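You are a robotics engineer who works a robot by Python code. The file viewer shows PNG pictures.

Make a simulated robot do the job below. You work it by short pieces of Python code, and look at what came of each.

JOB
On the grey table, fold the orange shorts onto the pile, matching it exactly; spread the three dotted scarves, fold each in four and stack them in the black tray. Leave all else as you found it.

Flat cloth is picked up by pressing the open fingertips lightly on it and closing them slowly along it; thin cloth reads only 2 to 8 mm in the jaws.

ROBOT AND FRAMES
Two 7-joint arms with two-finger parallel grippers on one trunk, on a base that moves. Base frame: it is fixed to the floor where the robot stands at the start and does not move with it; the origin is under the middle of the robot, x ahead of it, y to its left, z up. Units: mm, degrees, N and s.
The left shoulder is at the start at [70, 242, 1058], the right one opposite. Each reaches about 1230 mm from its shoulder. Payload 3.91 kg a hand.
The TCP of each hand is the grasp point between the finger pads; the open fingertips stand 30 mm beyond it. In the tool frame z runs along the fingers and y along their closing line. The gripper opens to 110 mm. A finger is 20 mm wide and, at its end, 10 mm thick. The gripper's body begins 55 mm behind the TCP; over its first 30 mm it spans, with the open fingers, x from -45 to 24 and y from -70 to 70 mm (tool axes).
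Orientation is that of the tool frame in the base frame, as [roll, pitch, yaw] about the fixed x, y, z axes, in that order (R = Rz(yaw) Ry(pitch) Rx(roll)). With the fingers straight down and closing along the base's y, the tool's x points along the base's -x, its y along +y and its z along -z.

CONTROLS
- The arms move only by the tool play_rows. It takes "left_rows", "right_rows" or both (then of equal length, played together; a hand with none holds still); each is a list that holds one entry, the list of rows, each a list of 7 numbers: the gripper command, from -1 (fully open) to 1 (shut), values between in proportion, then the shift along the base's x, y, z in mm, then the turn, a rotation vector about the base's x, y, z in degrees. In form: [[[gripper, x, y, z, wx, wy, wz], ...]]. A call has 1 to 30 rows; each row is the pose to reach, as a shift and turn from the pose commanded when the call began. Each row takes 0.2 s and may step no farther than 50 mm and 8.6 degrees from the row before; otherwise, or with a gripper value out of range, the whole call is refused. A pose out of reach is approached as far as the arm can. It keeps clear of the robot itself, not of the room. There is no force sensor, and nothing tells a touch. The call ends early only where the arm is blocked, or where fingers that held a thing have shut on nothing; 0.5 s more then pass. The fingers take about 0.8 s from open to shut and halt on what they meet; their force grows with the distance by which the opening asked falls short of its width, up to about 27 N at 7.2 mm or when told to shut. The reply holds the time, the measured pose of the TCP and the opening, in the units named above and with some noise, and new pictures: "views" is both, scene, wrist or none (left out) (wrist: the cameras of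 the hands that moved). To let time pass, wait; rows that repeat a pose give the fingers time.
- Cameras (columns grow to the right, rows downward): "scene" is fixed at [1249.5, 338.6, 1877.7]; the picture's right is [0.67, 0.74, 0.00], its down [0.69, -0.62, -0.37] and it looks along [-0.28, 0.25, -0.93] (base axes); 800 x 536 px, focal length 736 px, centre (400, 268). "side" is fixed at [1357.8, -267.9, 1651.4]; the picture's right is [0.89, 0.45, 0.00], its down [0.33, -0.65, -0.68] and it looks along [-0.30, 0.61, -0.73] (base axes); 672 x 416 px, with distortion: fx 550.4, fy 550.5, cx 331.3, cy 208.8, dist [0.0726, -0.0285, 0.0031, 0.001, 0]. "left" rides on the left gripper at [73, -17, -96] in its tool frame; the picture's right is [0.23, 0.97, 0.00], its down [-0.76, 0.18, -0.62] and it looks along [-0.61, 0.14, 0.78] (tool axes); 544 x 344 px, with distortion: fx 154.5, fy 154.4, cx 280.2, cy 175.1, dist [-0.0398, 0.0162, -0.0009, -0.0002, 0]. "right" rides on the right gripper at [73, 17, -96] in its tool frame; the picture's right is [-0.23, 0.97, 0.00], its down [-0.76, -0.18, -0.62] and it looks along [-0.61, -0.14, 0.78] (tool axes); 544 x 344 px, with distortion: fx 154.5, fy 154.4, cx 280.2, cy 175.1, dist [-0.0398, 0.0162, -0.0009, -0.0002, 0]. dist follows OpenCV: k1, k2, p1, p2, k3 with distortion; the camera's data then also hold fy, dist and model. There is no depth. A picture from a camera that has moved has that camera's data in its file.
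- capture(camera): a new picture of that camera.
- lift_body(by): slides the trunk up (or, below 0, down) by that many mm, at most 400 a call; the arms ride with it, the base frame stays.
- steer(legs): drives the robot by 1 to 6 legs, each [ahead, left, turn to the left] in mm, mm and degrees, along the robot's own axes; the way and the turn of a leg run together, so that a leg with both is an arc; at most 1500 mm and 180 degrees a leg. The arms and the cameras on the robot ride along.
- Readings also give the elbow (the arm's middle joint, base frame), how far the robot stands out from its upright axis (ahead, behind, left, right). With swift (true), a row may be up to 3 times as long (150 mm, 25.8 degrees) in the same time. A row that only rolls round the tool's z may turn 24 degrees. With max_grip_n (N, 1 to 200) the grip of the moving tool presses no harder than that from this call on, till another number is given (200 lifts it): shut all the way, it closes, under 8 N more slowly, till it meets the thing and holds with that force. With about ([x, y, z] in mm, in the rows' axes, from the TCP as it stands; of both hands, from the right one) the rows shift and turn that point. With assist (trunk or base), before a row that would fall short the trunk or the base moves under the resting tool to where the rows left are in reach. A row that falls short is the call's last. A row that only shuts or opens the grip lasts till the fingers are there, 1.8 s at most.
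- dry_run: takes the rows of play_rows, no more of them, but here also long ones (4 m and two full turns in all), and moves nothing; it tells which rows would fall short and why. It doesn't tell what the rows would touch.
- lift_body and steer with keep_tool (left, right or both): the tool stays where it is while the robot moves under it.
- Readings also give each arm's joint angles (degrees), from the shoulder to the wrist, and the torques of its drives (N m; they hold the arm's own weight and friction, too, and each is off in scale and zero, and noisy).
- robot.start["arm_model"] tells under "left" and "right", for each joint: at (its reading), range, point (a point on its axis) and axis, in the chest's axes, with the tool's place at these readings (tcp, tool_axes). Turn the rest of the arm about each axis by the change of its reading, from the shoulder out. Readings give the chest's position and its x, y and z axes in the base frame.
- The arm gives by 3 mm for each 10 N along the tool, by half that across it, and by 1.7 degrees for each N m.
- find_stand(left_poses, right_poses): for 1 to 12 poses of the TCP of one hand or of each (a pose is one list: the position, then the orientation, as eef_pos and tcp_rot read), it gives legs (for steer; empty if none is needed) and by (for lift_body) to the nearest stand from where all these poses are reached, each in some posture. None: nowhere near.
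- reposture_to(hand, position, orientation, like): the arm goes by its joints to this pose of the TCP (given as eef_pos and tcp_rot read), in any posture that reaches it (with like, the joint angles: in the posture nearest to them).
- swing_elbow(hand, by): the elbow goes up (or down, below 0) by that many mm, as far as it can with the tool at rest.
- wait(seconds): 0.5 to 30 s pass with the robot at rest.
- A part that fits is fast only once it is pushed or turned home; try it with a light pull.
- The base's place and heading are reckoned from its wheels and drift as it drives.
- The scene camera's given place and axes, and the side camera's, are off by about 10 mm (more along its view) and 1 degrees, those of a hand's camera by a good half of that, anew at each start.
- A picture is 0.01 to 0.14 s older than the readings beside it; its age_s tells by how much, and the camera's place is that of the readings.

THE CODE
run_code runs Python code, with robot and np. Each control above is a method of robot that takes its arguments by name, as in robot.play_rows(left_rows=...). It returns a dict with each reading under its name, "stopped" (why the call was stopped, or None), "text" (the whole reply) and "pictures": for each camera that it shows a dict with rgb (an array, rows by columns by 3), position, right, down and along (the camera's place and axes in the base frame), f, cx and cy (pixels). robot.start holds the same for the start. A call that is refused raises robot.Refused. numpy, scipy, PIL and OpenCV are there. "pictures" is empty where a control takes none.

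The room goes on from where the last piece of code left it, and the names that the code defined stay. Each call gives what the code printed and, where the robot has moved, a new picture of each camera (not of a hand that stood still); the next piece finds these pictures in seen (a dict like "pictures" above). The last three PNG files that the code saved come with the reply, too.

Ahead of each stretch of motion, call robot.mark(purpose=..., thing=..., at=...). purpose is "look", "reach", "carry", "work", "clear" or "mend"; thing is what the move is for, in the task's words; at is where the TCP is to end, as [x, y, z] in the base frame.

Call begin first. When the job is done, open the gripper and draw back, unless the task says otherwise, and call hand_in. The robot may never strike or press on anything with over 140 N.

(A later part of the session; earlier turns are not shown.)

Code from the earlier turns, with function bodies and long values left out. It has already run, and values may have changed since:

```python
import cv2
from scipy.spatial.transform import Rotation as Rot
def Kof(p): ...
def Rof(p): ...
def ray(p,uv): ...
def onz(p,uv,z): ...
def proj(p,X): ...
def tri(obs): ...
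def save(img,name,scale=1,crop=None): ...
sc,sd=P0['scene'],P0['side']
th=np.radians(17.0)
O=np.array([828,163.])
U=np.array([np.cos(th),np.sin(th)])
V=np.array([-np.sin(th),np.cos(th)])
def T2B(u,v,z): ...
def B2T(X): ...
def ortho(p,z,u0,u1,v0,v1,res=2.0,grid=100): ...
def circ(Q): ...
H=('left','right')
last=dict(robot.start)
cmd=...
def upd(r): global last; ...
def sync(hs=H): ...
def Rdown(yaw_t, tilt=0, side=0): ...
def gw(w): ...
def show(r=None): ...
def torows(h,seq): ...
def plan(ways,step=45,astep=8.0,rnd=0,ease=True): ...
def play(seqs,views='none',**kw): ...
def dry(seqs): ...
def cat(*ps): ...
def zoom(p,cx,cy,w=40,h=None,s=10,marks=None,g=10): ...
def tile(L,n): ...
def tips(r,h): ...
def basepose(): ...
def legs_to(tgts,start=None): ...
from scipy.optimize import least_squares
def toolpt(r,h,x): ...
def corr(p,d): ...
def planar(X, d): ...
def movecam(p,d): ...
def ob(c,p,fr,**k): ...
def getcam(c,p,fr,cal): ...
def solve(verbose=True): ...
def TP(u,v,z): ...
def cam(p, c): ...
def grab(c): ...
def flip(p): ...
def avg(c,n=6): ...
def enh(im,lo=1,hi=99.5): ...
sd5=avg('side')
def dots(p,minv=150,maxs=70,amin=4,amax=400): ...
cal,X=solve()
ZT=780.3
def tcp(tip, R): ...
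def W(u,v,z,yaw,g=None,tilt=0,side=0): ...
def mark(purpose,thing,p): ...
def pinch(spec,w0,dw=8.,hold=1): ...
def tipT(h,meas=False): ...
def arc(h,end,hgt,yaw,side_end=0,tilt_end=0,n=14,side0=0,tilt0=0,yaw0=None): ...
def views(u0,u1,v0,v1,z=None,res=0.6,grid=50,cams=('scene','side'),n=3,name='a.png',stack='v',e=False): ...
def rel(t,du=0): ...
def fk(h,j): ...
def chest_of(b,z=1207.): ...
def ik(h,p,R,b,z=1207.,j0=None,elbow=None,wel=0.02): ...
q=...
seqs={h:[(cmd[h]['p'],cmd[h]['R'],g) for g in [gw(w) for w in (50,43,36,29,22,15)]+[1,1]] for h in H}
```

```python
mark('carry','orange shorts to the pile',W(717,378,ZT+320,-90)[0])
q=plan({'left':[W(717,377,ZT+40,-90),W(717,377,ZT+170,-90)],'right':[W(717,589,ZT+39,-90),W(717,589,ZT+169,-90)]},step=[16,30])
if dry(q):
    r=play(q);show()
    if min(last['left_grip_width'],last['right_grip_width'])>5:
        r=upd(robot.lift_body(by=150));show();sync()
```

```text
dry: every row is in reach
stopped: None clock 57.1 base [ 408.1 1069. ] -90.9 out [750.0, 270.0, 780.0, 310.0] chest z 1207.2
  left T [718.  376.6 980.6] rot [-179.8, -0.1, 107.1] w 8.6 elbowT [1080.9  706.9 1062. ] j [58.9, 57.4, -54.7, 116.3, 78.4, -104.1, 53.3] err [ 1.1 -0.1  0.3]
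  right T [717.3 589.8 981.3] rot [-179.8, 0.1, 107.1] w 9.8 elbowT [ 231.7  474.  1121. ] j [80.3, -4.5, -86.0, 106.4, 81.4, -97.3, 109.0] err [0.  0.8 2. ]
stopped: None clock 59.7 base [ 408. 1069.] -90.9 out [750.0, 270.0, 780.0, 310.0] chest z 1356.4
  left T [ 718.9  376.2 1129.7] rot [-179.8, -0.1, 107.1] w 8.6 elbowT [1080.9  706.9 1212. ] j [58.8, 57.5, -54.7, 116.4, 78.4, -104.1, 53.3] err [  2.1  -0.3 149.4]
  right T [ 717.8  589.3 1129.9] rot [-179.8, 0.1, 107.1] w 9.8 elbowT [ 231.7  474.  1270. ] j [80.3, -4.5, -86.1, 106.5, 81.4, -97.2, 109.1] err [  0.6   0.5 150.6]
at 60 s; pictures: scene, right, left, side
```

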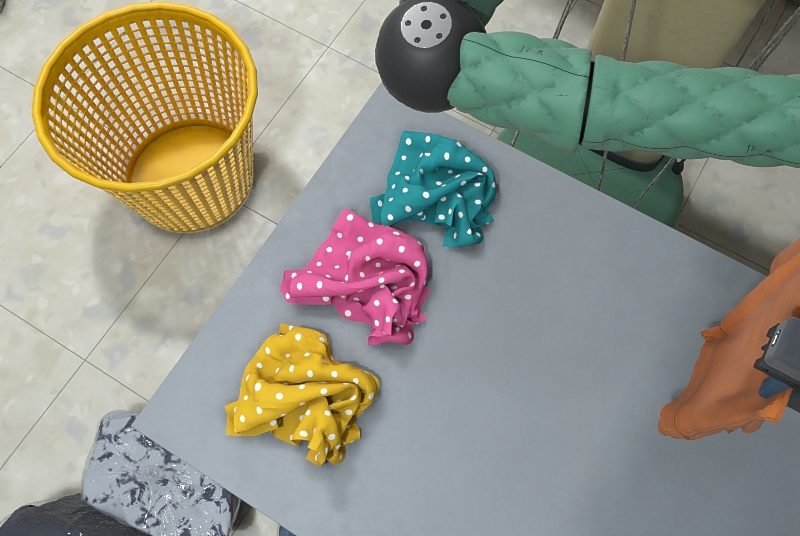

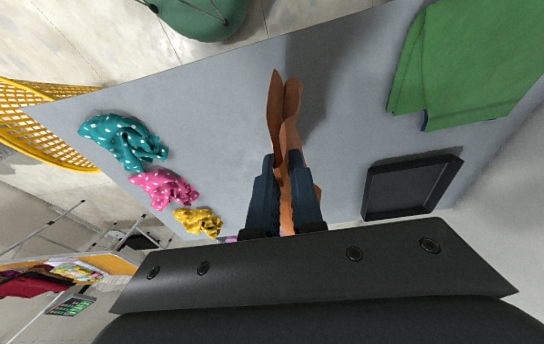

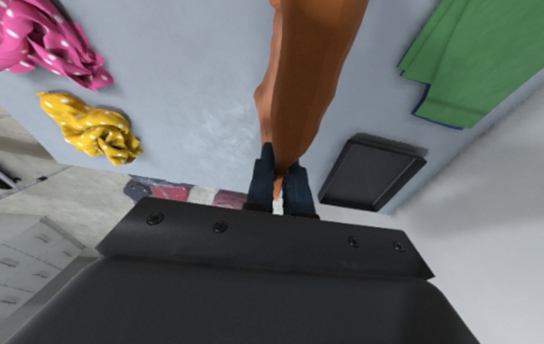

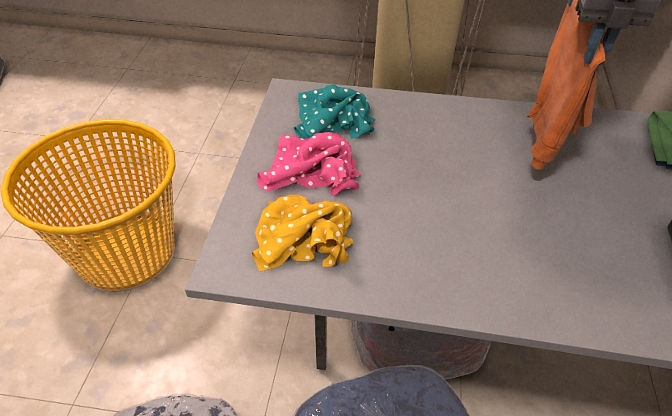

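```python
pl8,pr8,sd8,sc8=avg('left',4),avg('right',4),avg('side',4),avg('scene',4);r8=last
save(np.hstack([ortho(cam(pl8,'left'),ZT,850,1450,-100,750,1,50),ortho(cam(pr8,'right'),ZT,850,1450,-100,750,1,50)]),'a.png')
Lg=legs_to([(450,1078,-56)]);print(Lg)
mark('carry','orange shorts to the pile',W(1238,410,ZT+320,0)[0])
r=upd(robot.steer(legs=Lg,keep_tool='both'));show();sync()
```

```text
[[3.4, 43.5, 34.9]]
stopped: None clock 67.5 base [ 442.7 1079.5] -57.4 out [790.0, 270.0, 370.0, 630.0] chest z 1357.1
  left T [ 701.4  369.7 1130.3] rot [-180.0, -0.2, 105.8] w 8.6 elbowT [1008.4  746.8 1187. ] j [70.2, 9.1, -68.9, 93.3, 70.1, -107.8, 43.3] err [-14.8 -11.3   0.6]
  right T [ 704.4  582.6 1131. ] rot [179.8, 0.0, 106.0] w 9.8 elbowT [ 265.1  354.  1266. ] j [77.4, 37.7, -80.6, 129.6, 82.7, -97.6, 124.3] err [-10.8 -10.3   1.1]
at 68 s; pictures: scene, right, left, side, a.png
```

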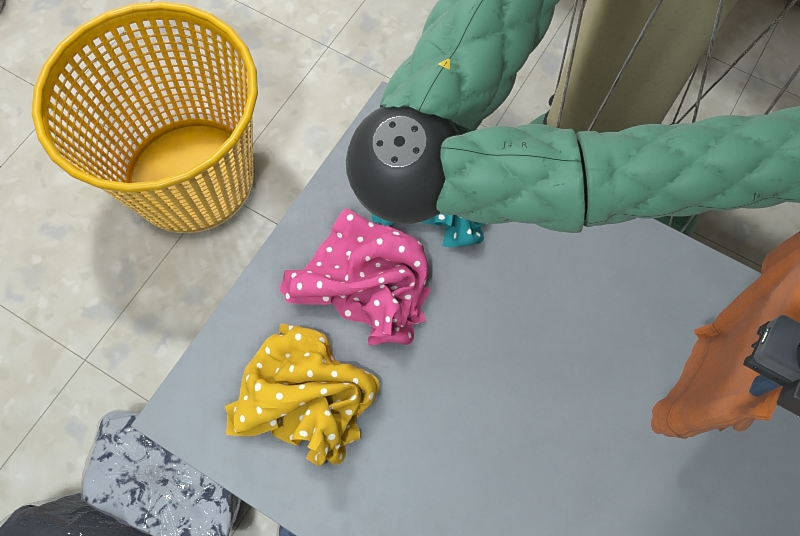

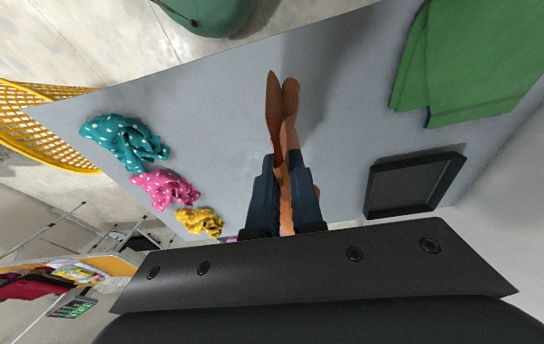

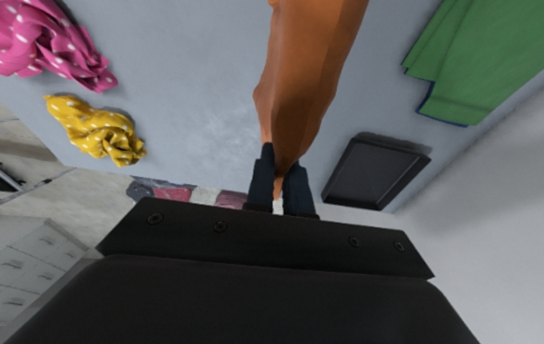

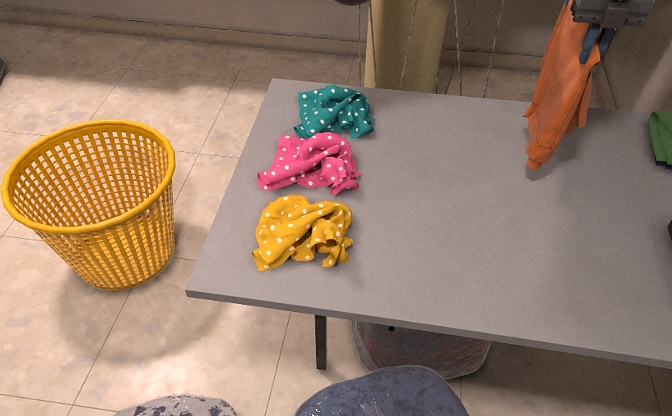

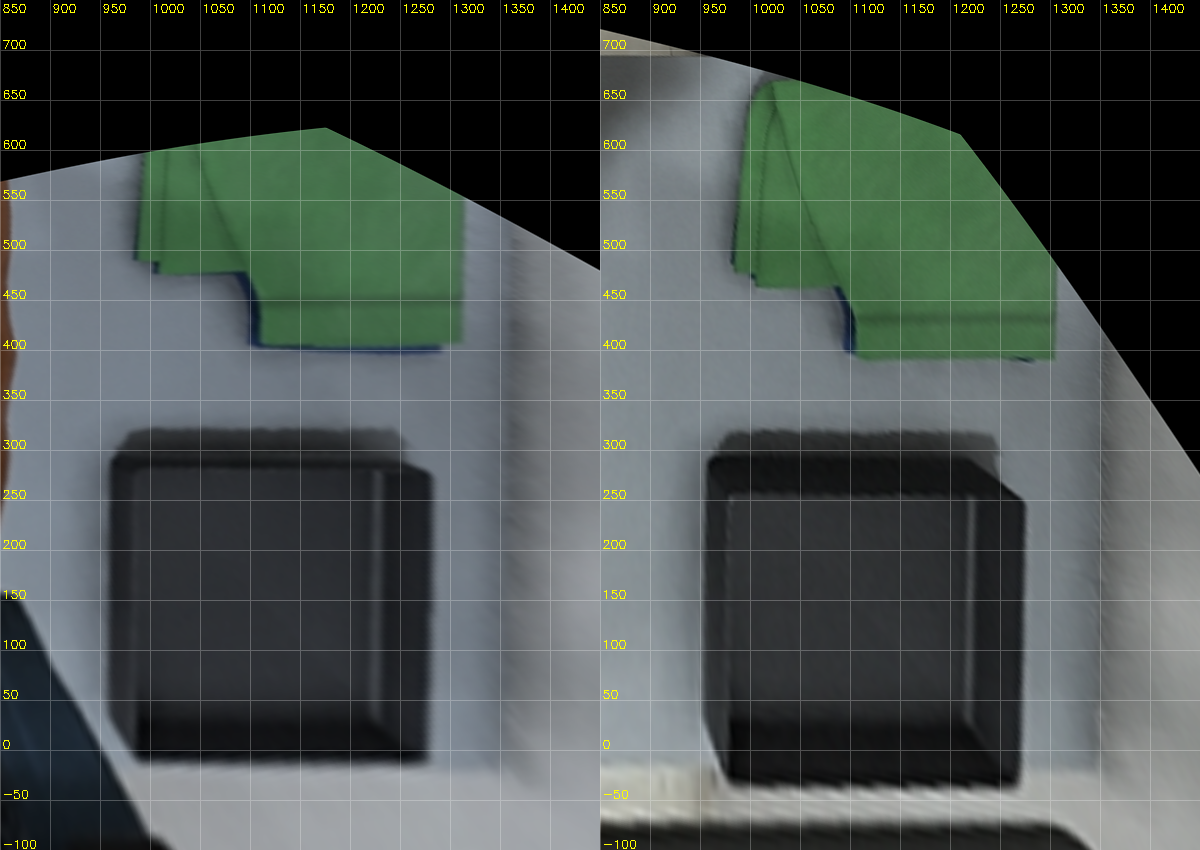

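```python
pl9,pr9=avg('left',4),avg('right',4)
def match(pa,pb,c,mask_fn,z=800):
    ga,gb=[cv2.cvtColor(np.array(p['rgb'],np.uint8),cv2.COLOR_RGB2GRAY) for p in(pa,pb)]
    gb=np.clip(gb*(ga[:150].mean()/gb[:150].mean()),0,255).astype(np.uint8)
    f=cv2.goodFeaturesToTrack(ga,300,0.01,4)[:,0]
    ca,cb=cam(pa,c),cam(pb,c)
    A=B2T(onz(ca,f,z));ok=mask_fn(A,f);f=f[ok];A=A[ok]
    g0=proj(cb,onz(ca,f,z)).astype(np.float32)
    g,st,er=cv2.calcOpticalFlowPyrLK(ga,gb,f.astype(np.float32),g0.copy(),winSize=(11,11),maxLevel=1,flags=cv2.OPTFLOW_USE_INITIAL_FLOW)
    ok=st[:,0]==1
    return A[ok,:2],B2T(onz(cb,g[ok],z))[:,:2]
def fit2d(A,B):
    def f(x):
        c=np.array([700,400.]);Rm=np.array([[np.cos(x[2]),-np.sin(x[2])],[np.sin(x[2]),np.cos(x[2])]])
        return ((A-c)@Rm.T+c+x[:2]-B).ravel()
    s_=least_squares(f,np.zeros(3),loss='cauchy',f_scale=1.5);return s_.x,np.median(np.abs(s_.fun))
mk=lambda A,f:(A[:,1]>0)&(A[:,1]<690)&(((A[:,0]>40)&(A[:,0]<330))|((A[:,0]>950)&(A[:,0]<1300)))&(f[:,1]<215)&(f[:,1]>6)
res_=[]
for pa,pb,c in((pl8,pl9,'left'),(pr8,pr9,'right')):
    A,B=match(pa,pb,c,mk);x,e=fit2d(A,B);res_.append(x);print(c,len(A),x[:2],round(np.degrees(x[2]),2),e,'pile shift',np.median((B-A)[A[:,0]>900],0))
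```

```text
left 183 [-7.1 -2.5] -0.68 0.292688714491419 pile shift [-8.4 -6.7]
right 96 [-7.4 -3.3] -0.64 0.31927635003798116 pile shift [-7.8 -8.8]
at 71 s; pictures: none, as the robot has not moved
```

```python
def _toT(p):
    q=dict(p);Rz=Rot.from_euler('z',-th)
    q['position']=B2T(p['position'])
    for k in('right','down','along'): q[k]=Rz.apply(p[k])
    return q
FIX={'scene':_toT(cam(sc,'scene')),'side':_toT(cam(sd,'side'))}
def cam(p,c):
    if c in FIX:
        f=FIX[c];q=dict(p);Rz=Rot.from_euler('z',th);q['position']=T2B(*f['position'])
        for k in('right','down','along'): q[k]=Rz.apply(f[k])
        return q
    return corr(p,cal[c])
def drift(x):
    global O,U,V,th
    c=np.array([700,400.]);Rm=np.array([[np.cos(x[2]),-np.sin(x[2])],[np.sin(x[2]),np.cos(x[2])]])
    o=Rm@(-c)+c+x[:2];O=T2B(o[0],o[1],0)[:2];th=th+x[2]
    U=np.array([np.cos(th),np.sin(th)]);V=np.array([-np.sin(th),np.cos(th)])
drift(np.mean(res_,0));show()
print(tipT('left'),tipT('right'))
save(np.hstack([ortho(cam(pl9,'left'),802,850,1450,250,750,1,50),ortho(cam(pr9,'right'),802,850,1450,250,750,1,50)]),'a.png')
save(np.hstack([enh(zoom(avg('side'),570,90,130,180,s=4.5,g=20)),enh(zoom(avg('scene'),720,340,160,216,s=3.75,g=20))]),'b.png')
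```

```text
stopped: None clock 67.5 base [ 442.1 1079.5] -56.7 out [790.0, 270.0, 370.0, 630.0] chest z 1357.1
  left T [ 709.   372.7 1130.3] rot [-180.0, -0.2, 105.8] w 8.6 elbowT [1011.6  753.3 1187. ] j [70.2, 9.1, -68.9, 93.3, 70.1, -107.8, 43.3] err [0. 0. 0.]
  right T [ 709.5  585.6 1131. ] rot [179.8, 0.0, 106.0] w 9.8 elbowT [ 272.8  351.9 1266. ] j [77.4, 37.7, -80.6, 129.6, 82.7, -97.6, 124.3] err [0. 0. 0.]
[ 709.   372.8 1100.3] [ 709.6  585.6 1101. ]
at 71 s; pictures: a.png, b.png
```

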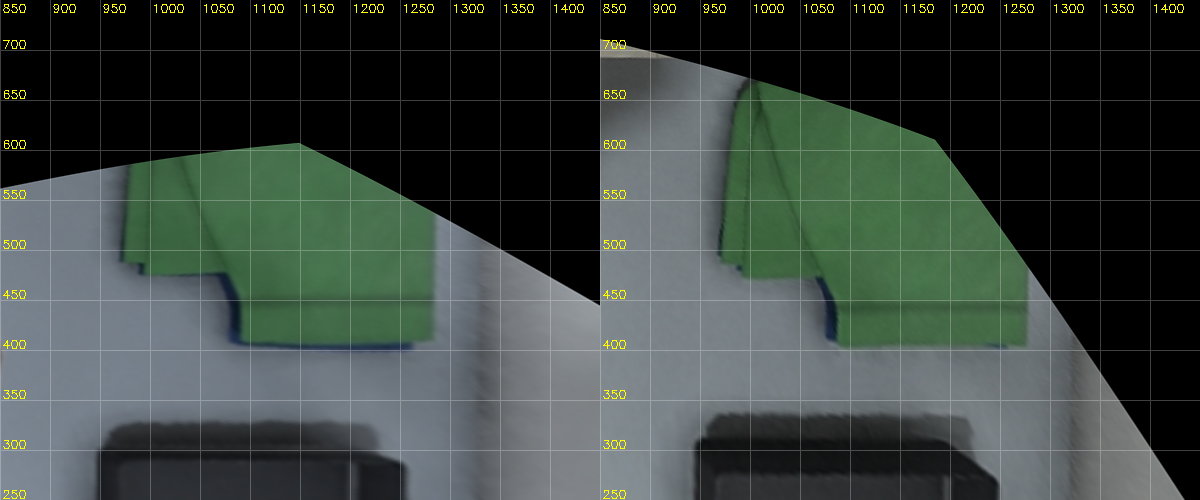

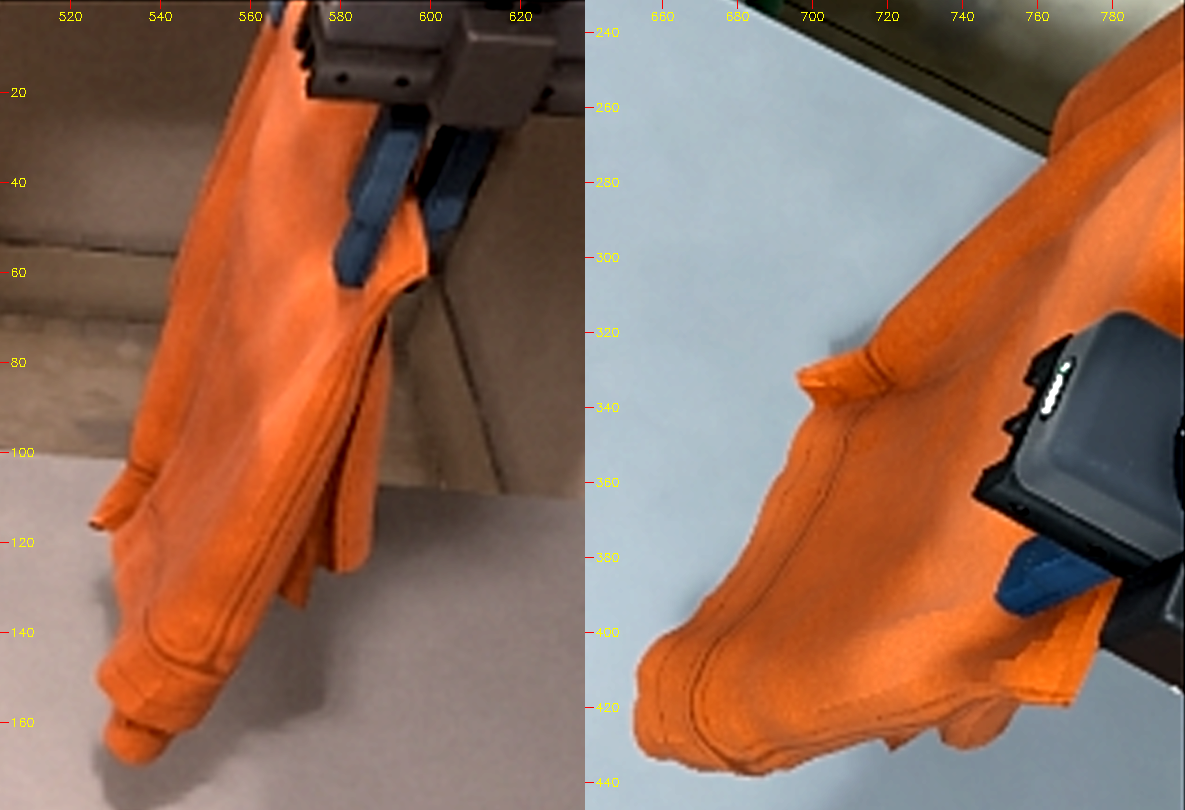

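```python
def pair(mid,ang,d,z,yawoff=0,side=0,tilt=0,g=None):
    # ang: direction from right hand to left hand (table frame); hands' yaw = ang+yawoff
    e=np.array([np.cos(np.radians(ang)),np.sin(np.radians(ang))]);m=np.array(mid,float)
    l=m+e*d/2;r_=m-e*d/2
    return W(l[0],l[1],z,ang+yawoff,g,tilt,side),W(r_[0],r_[1],z,ang+yawoff,g,tilt,side)
def pairs(L): return {'left':[a for a,b in L],'right':[b for a,b in L]}
m0=(tipT('left')+tipT('right'))[:2]/2;m1=np.array([1134.5,358])
Lw=[pair(m0+(m1-m0)*f+np.array([0,25])*np.sin(np.pi*f),-90+90*f,212.8,1100-45*max(0,f-0.6)/0.4) for f in np.linspace(0,1,11)[1:]]
q=plan(pairs(Lw),step=36,astep=6);print(len(q['left']))
lay=[(377,1026,0),(420,988,0),(462,953,-3),(520,906,-20),(580,860,-38),(620,834,-48),(636,825,-50)]
Ll=[pair((1134.5,v),0,212.8,z,side=s_) for v,z,s_ in lay]
qq=plan(pairs(Lw+Ll),step=45)
mark('carry','orange shorts to the pile',Lw[-1][0][0])
if dry(qq):
    r=play(q);show()
```

```text
17
dry: every row is in reach
stopped: None clock 74.4 base [ 442.  1079.5] -56.7 out [1100.0, 270.0, 550.0, 400.0] chest z 1357.0
  left T [1242.6  359.8 1085. ] rot [179.9, 0.2, -163.9] w 8.0 elbowT [1129.6  860.4 1245. ] j [75.2, 26.2, -65.5, 55.9, 68.3, -96.2, 81.9] err [1.1 2.2 0. ]
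  right T [1029.6  359.4 1084.5] rot [179.8, 0.2, -163.9] w 7.6 elbowT [ 518.1  403.  1291. ] j [82.6, 11.2, -85.5, 68.8, 81.8, -89.5, 0.8] err [ 1.   1.8 -0.5]
at 74 s; pictures: scene, right, left, side
```

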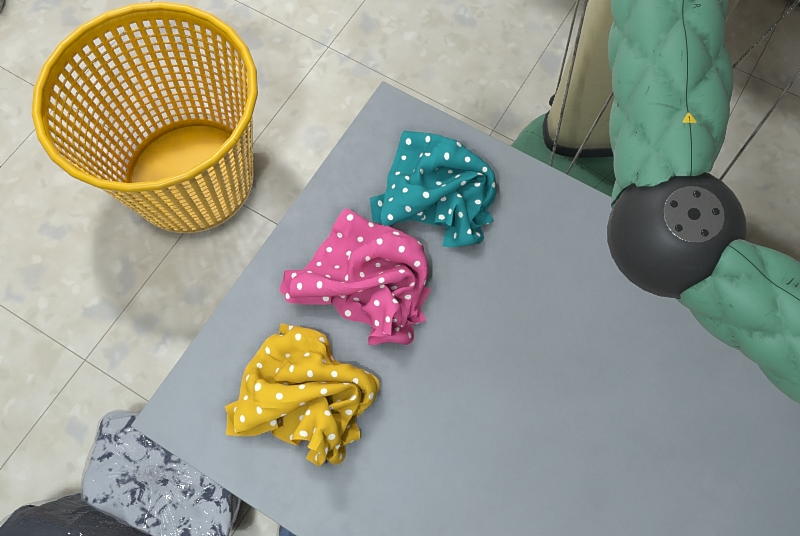

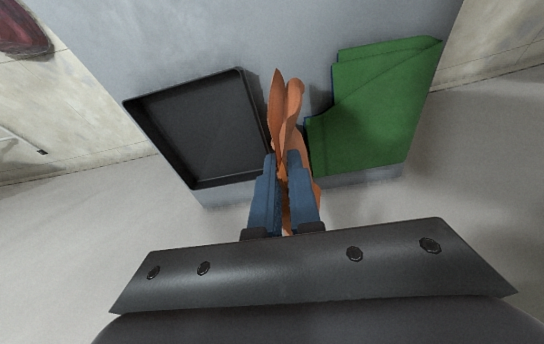

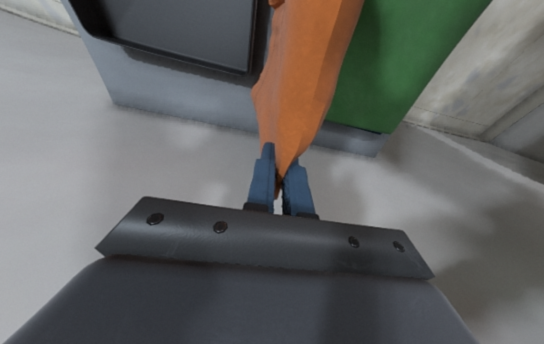

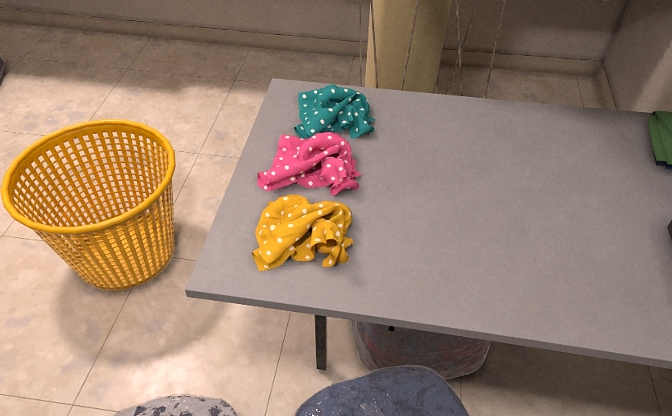

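```python
pl10,pr10=avg('left',3),avg('right',3)
save(np.hstack([ortho(cam(pl10,'left'),802,900,1400,250,750,0.75,50),ortho(cam(pr10,'right'),802,900,1400,250,750,0.75,50)]),'a.png')
save(np.hstack([enh(zoom(pr8,290,140,100,180,s=6,g=20)),enh(zoom(pr10,290,140,100,180,s=6,g=20))]),'b.png')
```

```text
at 77 s; pictures: a.png, b.png
```

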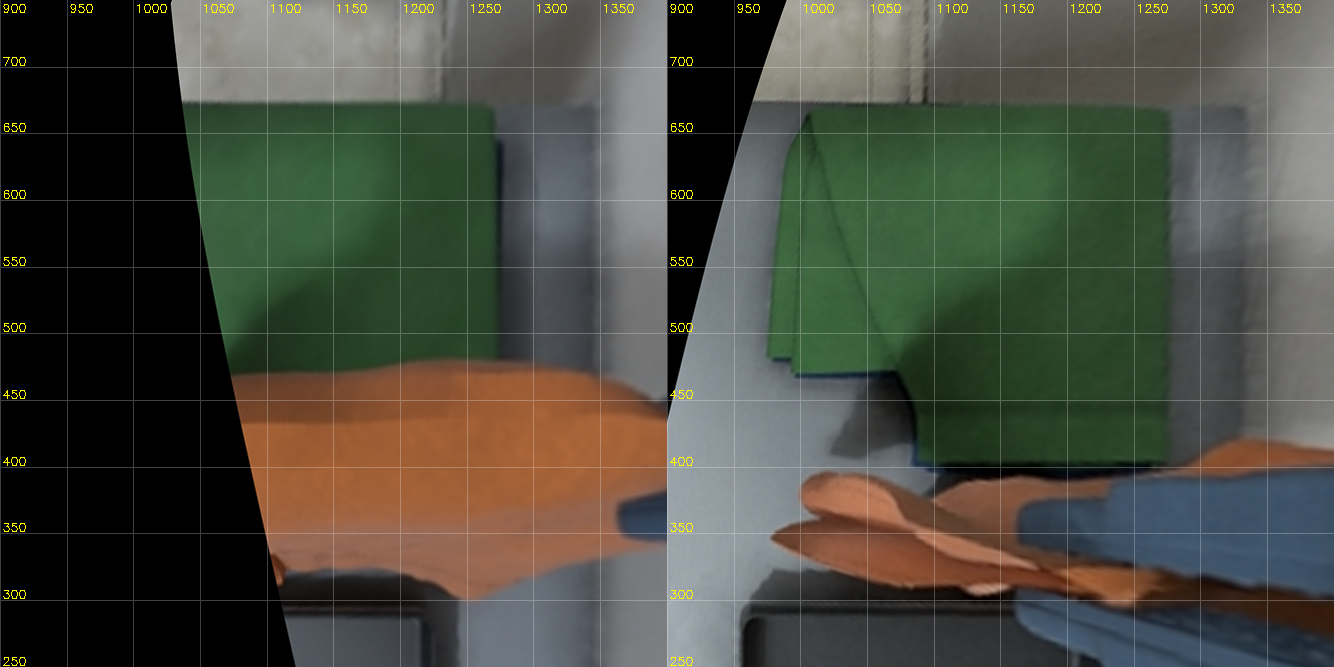

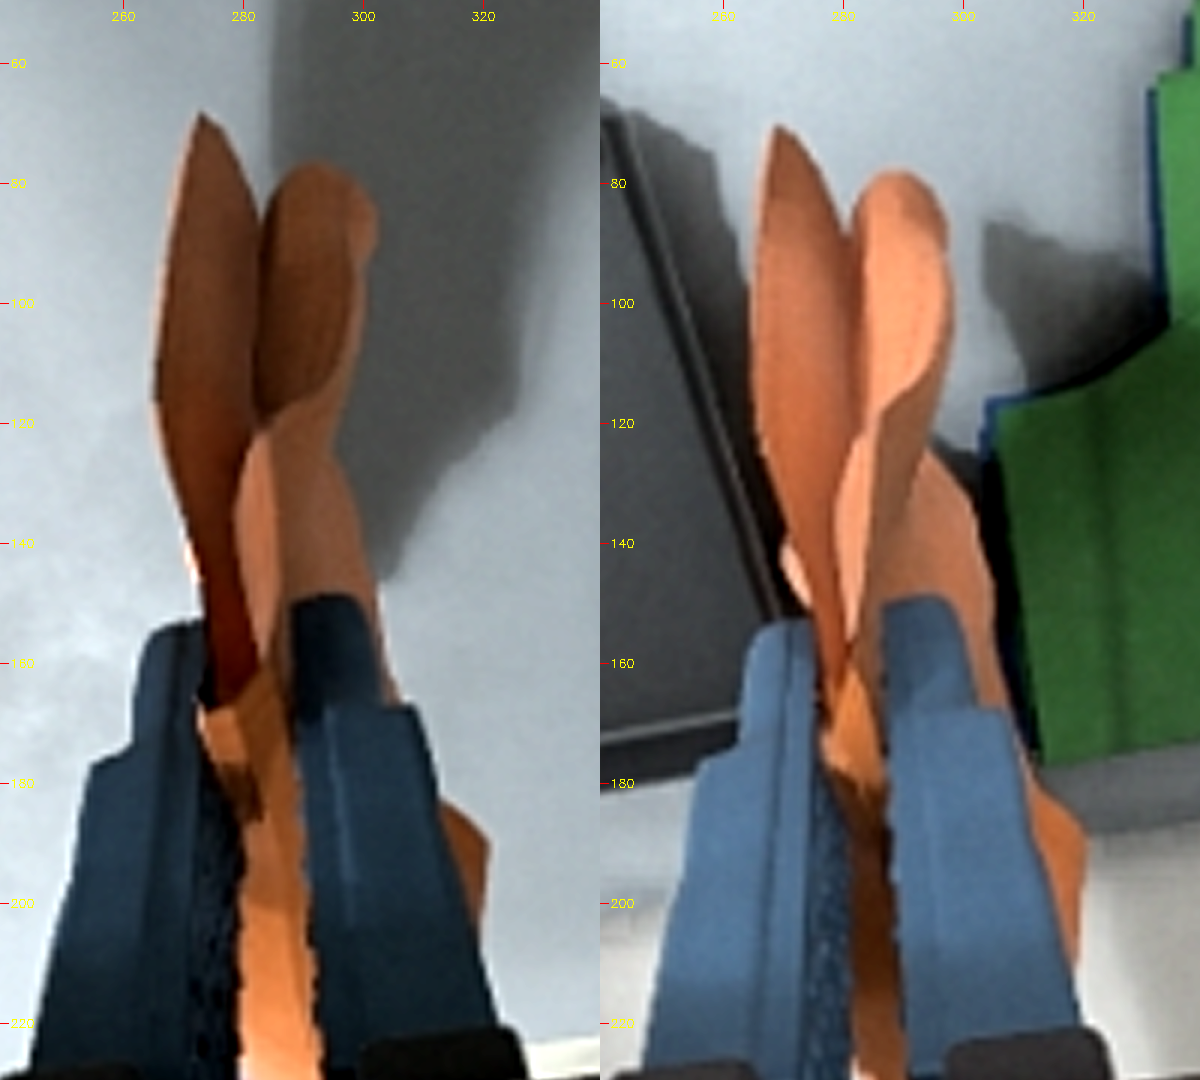

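```python
lay=[(377,1026,0),(420,988,0),(462,953,-3),(520,906,-20),(580,860,-38),(614,838,-47)]
Ll=[pair((1133.5,v-1.5),0,212.8,z,side=s_) for v,z,s_ in lay]
mark('carry','orange shorts onto the pile',W(1240,636,825,0,side=-50)[0])
q=plan(pairs(Ll),step=24,astep=6,rnd=0.6);print(len(q['left']))
r=play(q);show()
pl11,pr11=avg('left',3),avg('right',3)
save(np.hstack([ortho(cam(pl11,'left'),808,900,1400,250,750,0.75,50),ortho(cam(pr11,'right'),808,900,1400,250,750,0.75,50)]),'a.png')
save(enh(flip(pr11)[100:344,100:500]),'b.png',3.3)
```

```text
16
stopped: None clock 80.4 base [ 442.  1079.5] -56.7 out [840.0, 270.0, 800.0, 310.0] chest z 1357.7
  left T [1242.4  635.9  858.7] rot [-133.0, 0.2, -163.7] w 7.6 elbowT [1165.9 1258.3 1127. ] j [32.8, 60.9, -53.6, 95.8, 68.3, -29.8, 82.6] err [2.  2.1 0.2]
  right T [1028.9  634.7  858.2] rot [-133.0, 0.2, -163.6] w 7.6 elbowT [ 644.   516.1 1199. ] j [74.2, -6.9, -114.0, 83.1, 40.4, -99.1, 44.4] err [ 1.7  0.8 -0.3]
at 81 s; pictures: scene, right, left, side, a.png, b.png
```

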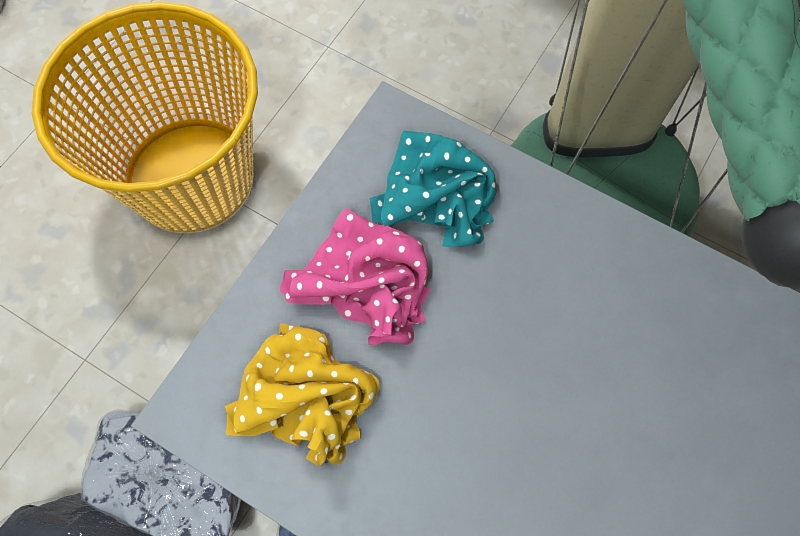

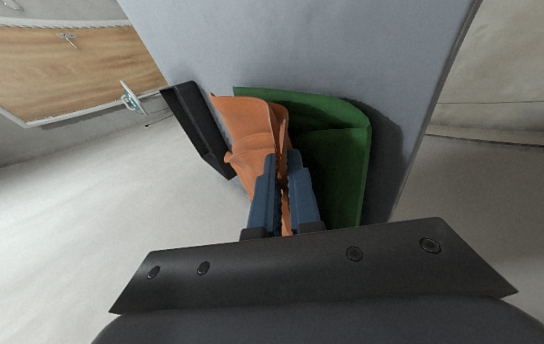

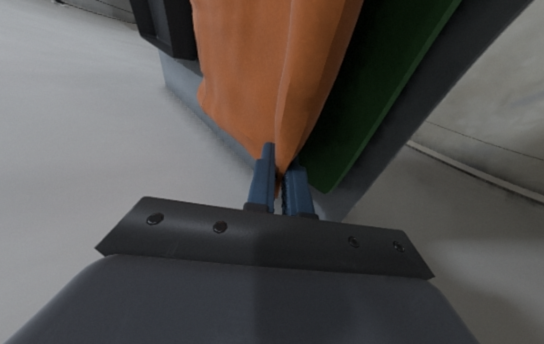

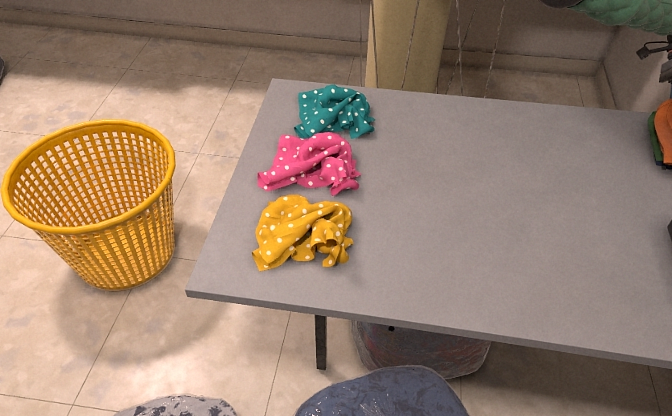

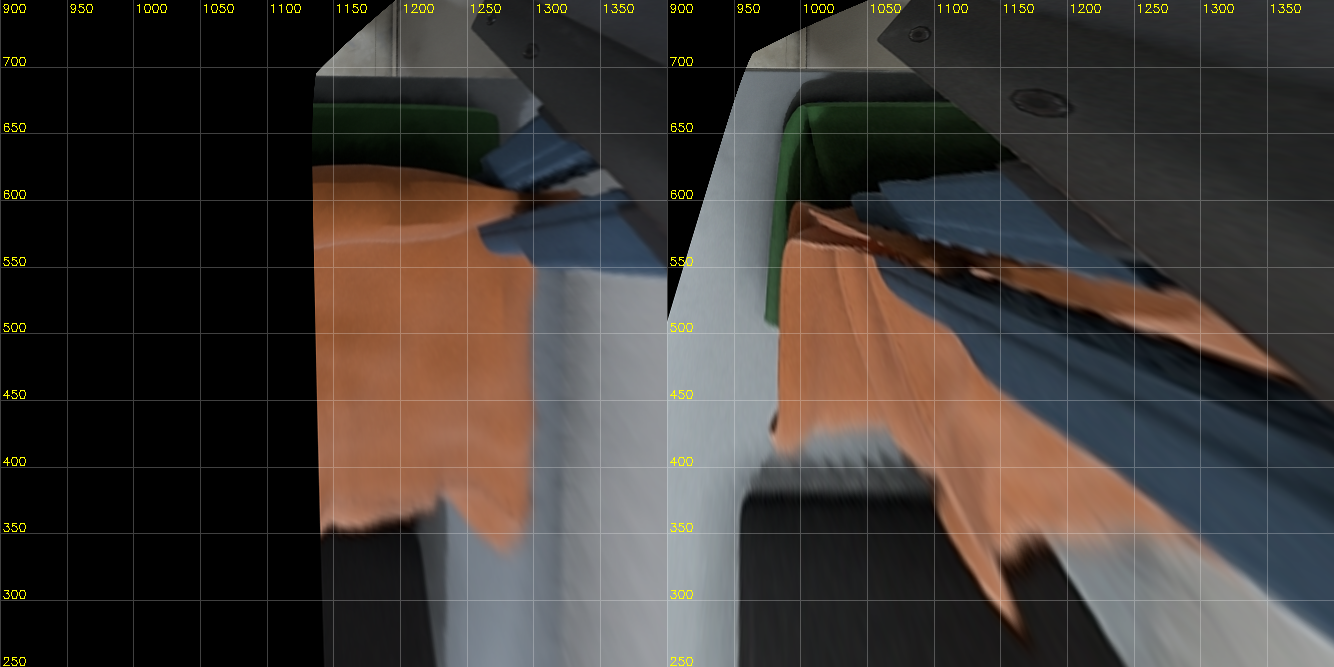

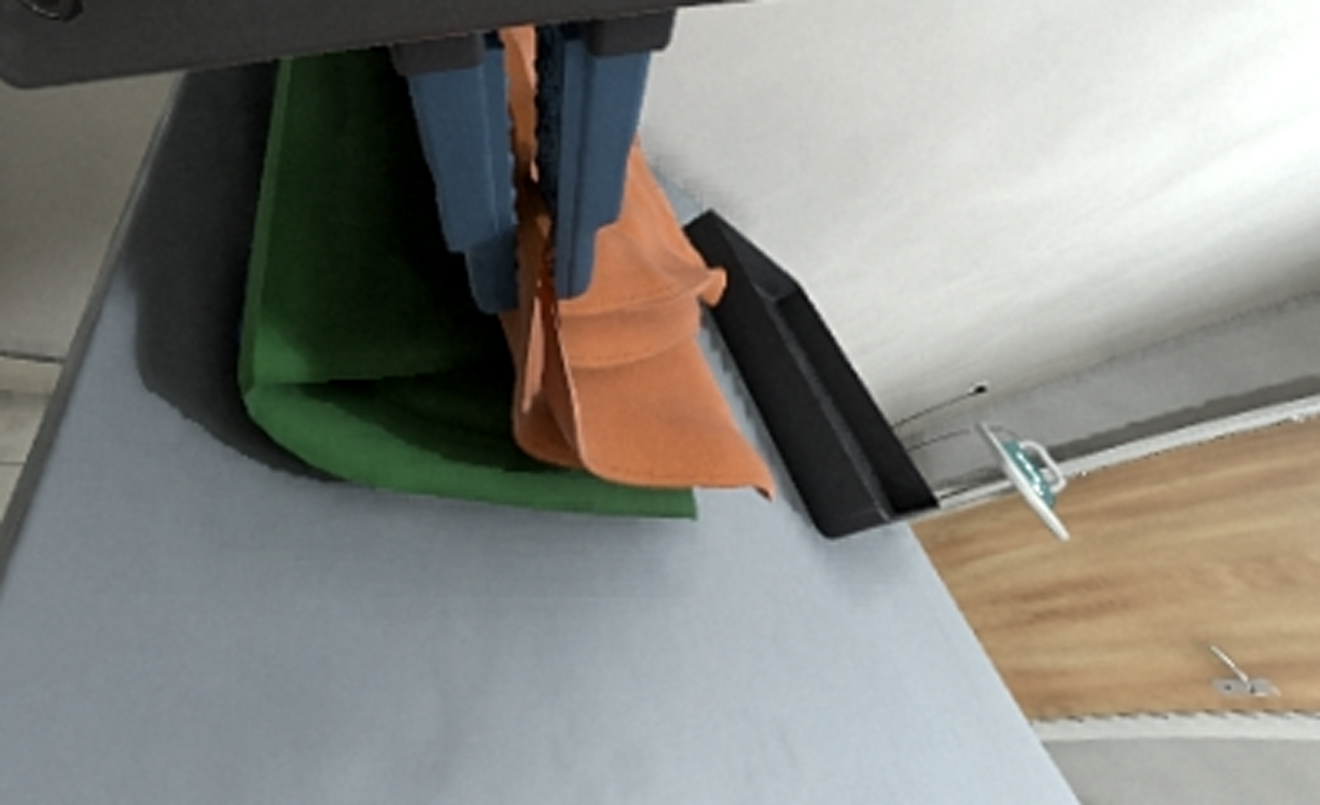

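```python
Ll=[pair((1132.5,v),0,212.8,z,side=s_) for v,z,s_ in [(626,830,-50),(636,825,-52)]]
q=plan(pairs(Ll),step=10,astep=4)
r=play(q);show()
pl12,pr12,sd12=avg('left',3),avg('right',3),avg('side',4)
save(np.hstack([enh(zoom(sd5,655,140,40,80,s=10)),enh(zoom(sd12,655,140,40,80,s=10)),enh(zoom(pr12,280,140,160,160,s=5,g=20))]),'a.png')
```

```text
stopped: None clock 82.3 base [ 442.  1079.5] -56.7 out [820.0, 270.0, 810.0, 310.0] chest z 1356.9
  left T [1241.5  660.7  842.8] rot [-127.8, 0.0, -163.6] w 7.6 elbowT [1160.9 1283.7 1128. ] j [28.7, 62.8, -53.0, 96.2, 72.3, -21.1, 78.0] err [ 2.2  1.7 -0.7]
  right T [1028.1  660.8  842.9] rot [-127.9, 0.2, -163.5] w 7.6 elbowT [ 664.7  540.3 1191. ] j [73.4, -10.3, -117.4, 81.6, 38.7, -102.1, 47.4] err [ 1.6  1.7 -0.6]
at 84 s; pictures: scene, right, left, side, a.png
```

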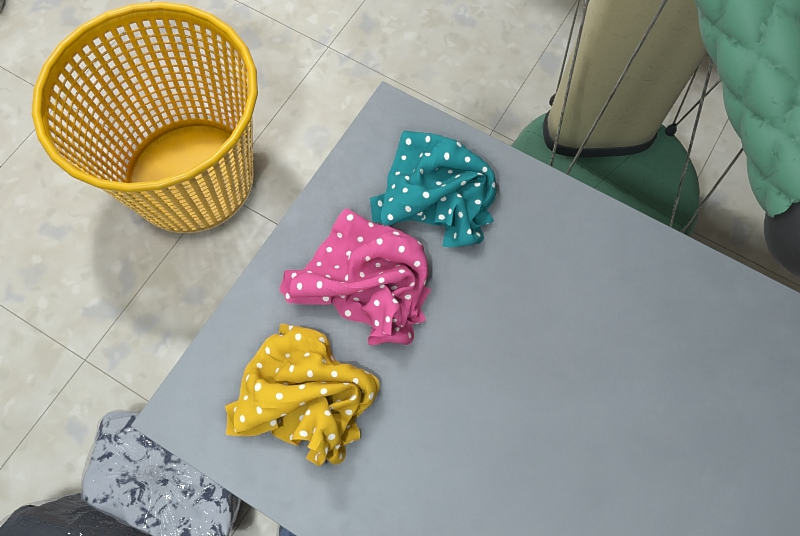

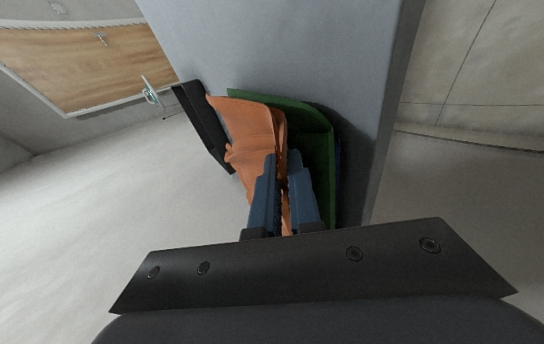

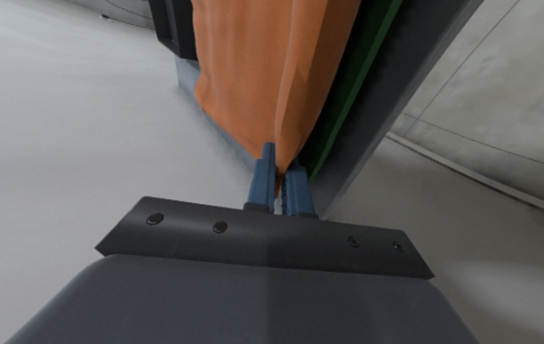

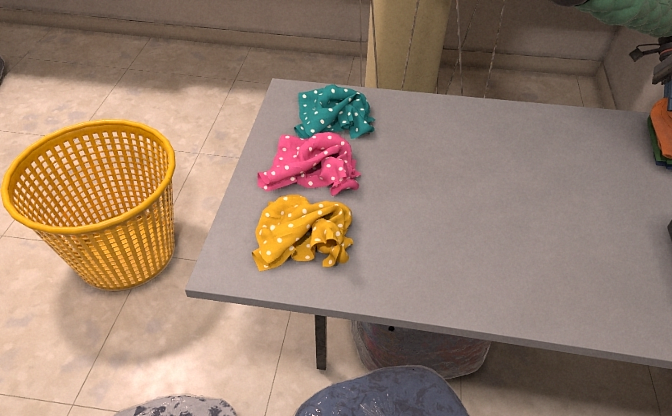

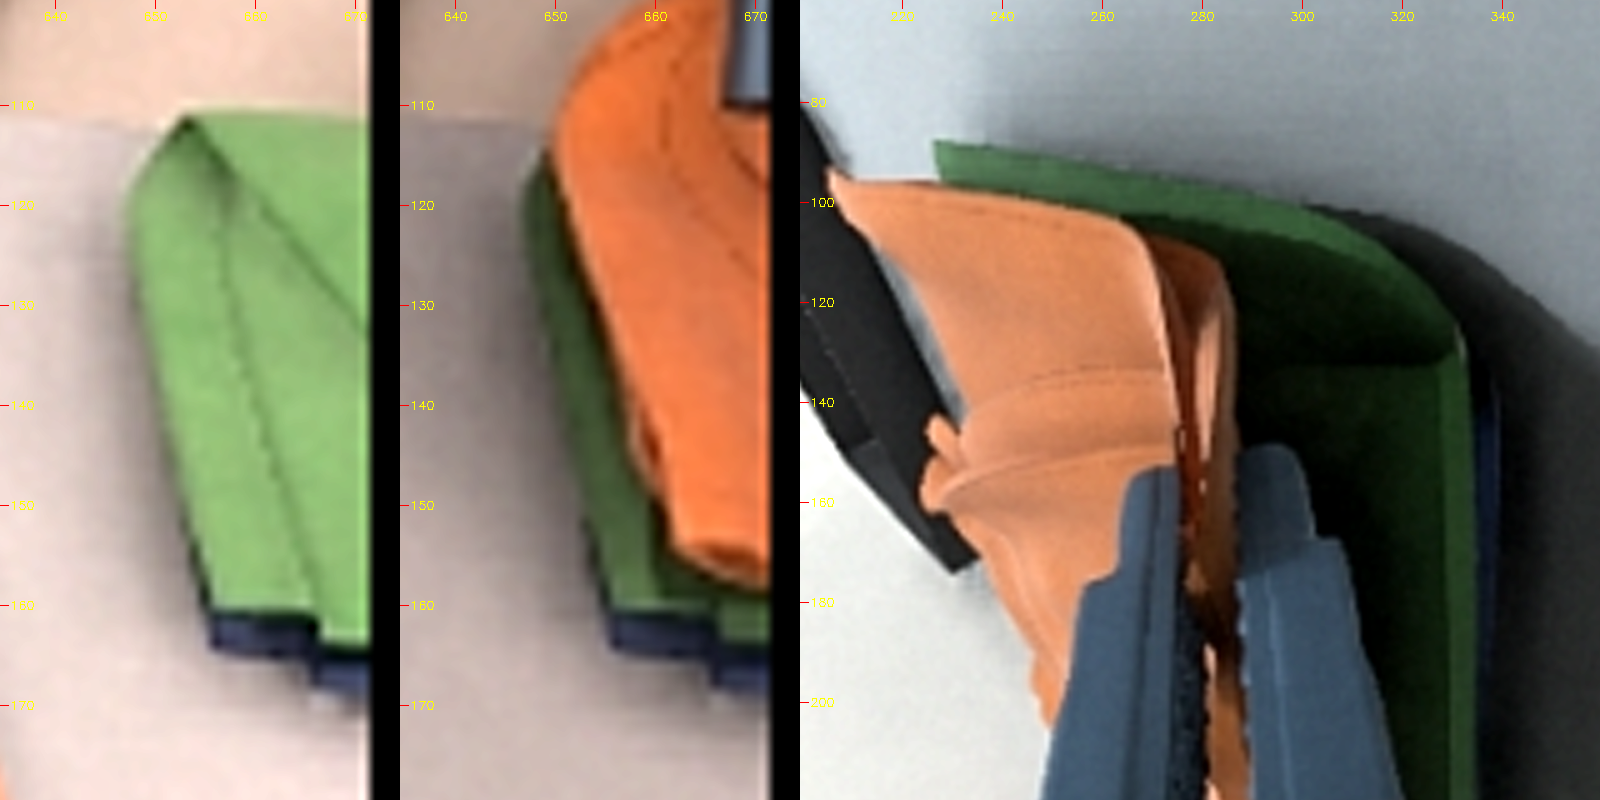

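```python
cd=cam(sd,'side');cr,cl=cam(pr12,'right'),cam(pl12,'left')
Y,e=tri([(cd,(661.6,153.5)),(cr,(205.5,94))]);print('hem',B2T(Y),e)
Y,e=tri([(cd,(655.6,160.3)),(cr,(226.5,88))]);print('green hem',B2T(Y),e)
save(np.hstack([enh(zoom(pl12,250,110,170,210,s=4.5,g=20)),enh(zoom(pl11,250,110,170,210,s=4.5,g=20))]),'a.png')
for z in (805,815,825): print(z,B2T(onz(cl,[(195,95),(200,65)],z))[:,:2].ravel(),B2T(onz(cr,[(250,206),(225,145),(224,158)],z))[:,:2].ravel())
```

```text
hem [973.8 475.3 824.6] [1.1 1.1]
green hem [975.1 485.  795.3] [0.7 0.7]
805 [1293.4  289.9 1221.4  347.8] [1463.   209.  1108.7  332.1 1195.6  209.2]
815 [1282.1  329.9 1216.6  382.4] [1398.7  276.  1089.2  383.5 1165.1  276.2]
825 [1270.7  369.9 1211.8  417.1] [1334.3  343.1 1069.8  435.  1134.7  343.2]
at 84 s; pictures: a.png
```

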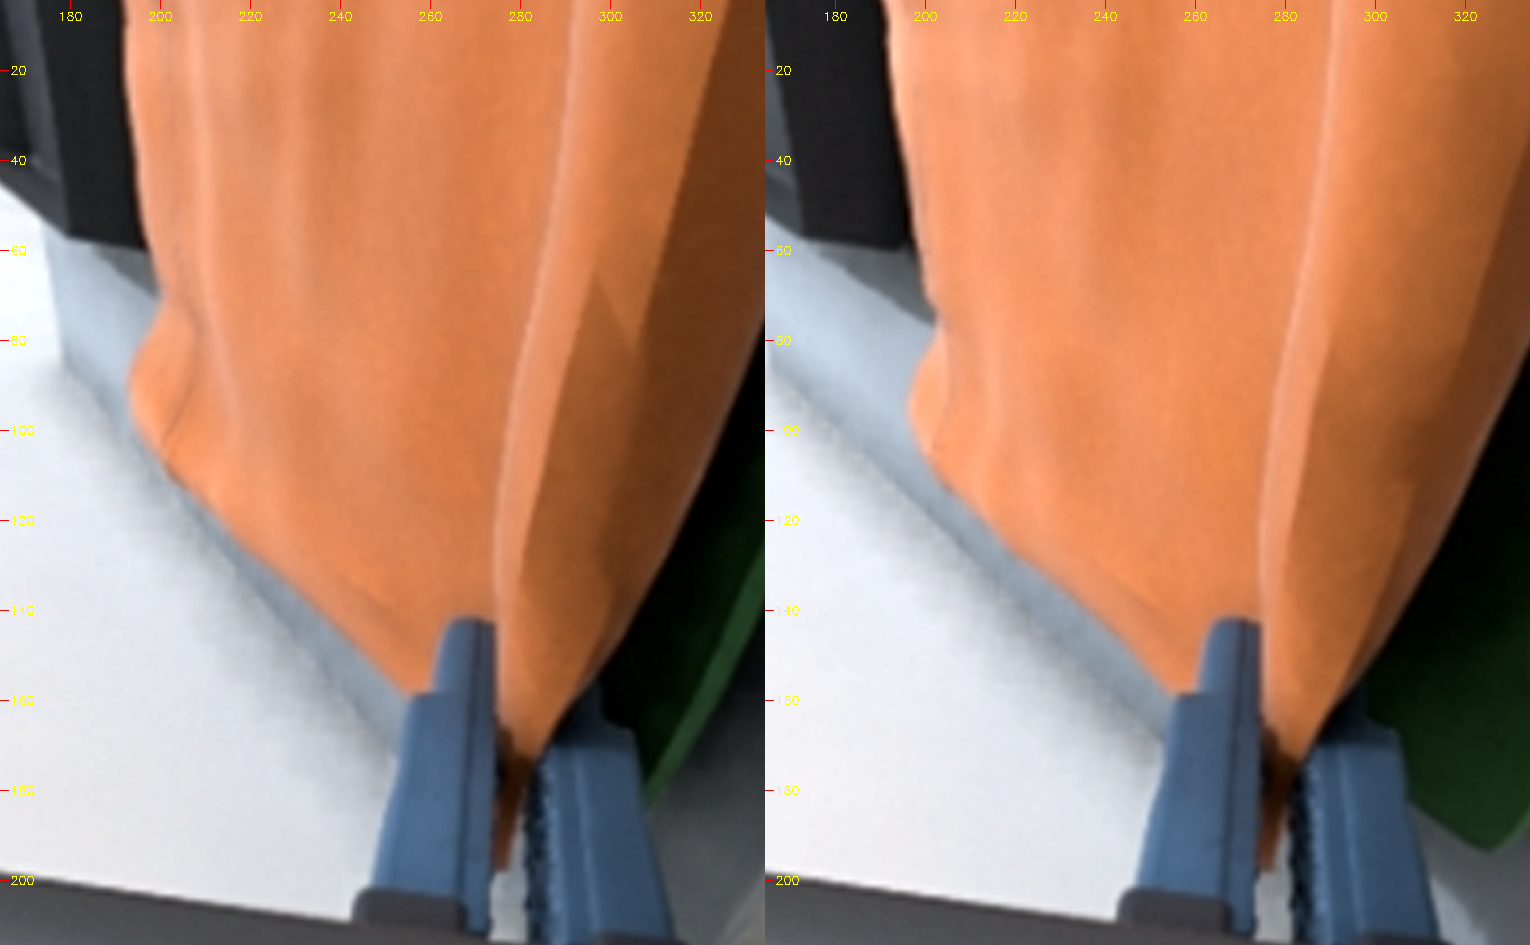

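```python
def relp(u): return [W(u,640,832,0,gw(24),0,-52),W(u,662,838,0,gw(32),0,-52),W(u,692,846,0,gw(34),0,-46)]
wl=relp(1239)+[W(1215,690,900,-25,gw(70),0,-15),W(1150,590,985,-60,gw(90))]
wr=relp(1026)+[W(985,690,900,-15,gw(70),0,-15),W(860,590,950,-30,gw(90))]
mark('clear','orange shorts on the pile',wl[-1][0])
q=plan({'left':wl,'right':wr},step=[3,11,18,36,42],rnd=0.4,ease=False);print(len(q['left']))
if dry(q):
    r=play(q);show()
    pl13,pr13=avg('left',4),avg('right',4)
    save(np.hstack([ortho(cam(pl13,'left'),815,900,1400,250,750,0.7,50),ortho(cam(pr13,'right'),815,900,1400,250,750,0.7,50)]),'a.png')
    save(enh(flip(pl13)[130:344,80:480]),'b.png',3.3)
```

```text
17
dry: every row is in reach
stopped: None clock 88.6 base [ 442.  1079.5] -56.6 out [850.0, 270.0, 740.0, 490.0] chest z 1357.7
  left T [1152.2  591.6 1015.6] rot [179.9, -0.2, 136.2] w 89.6 elbowT [1202.2 1097.6 1197. ] j [61.7, 51.0, -66.7, 99.1, 72.6, -93.0, 40.5] err [1.6 2.2 0.6]
  right T [861.4 591.  980.4] rot [179.7, -0.1, 166.2] w 89.6 elbowT [ 396.8  397.9 1152. ] j [65.8, 22.6, -83.2, 109.1, 67.7, -94.2, 57.8] err [1.  1.4 0.4]
at 89 s; pictures: scene, right, left, side, a.png, b.png
```

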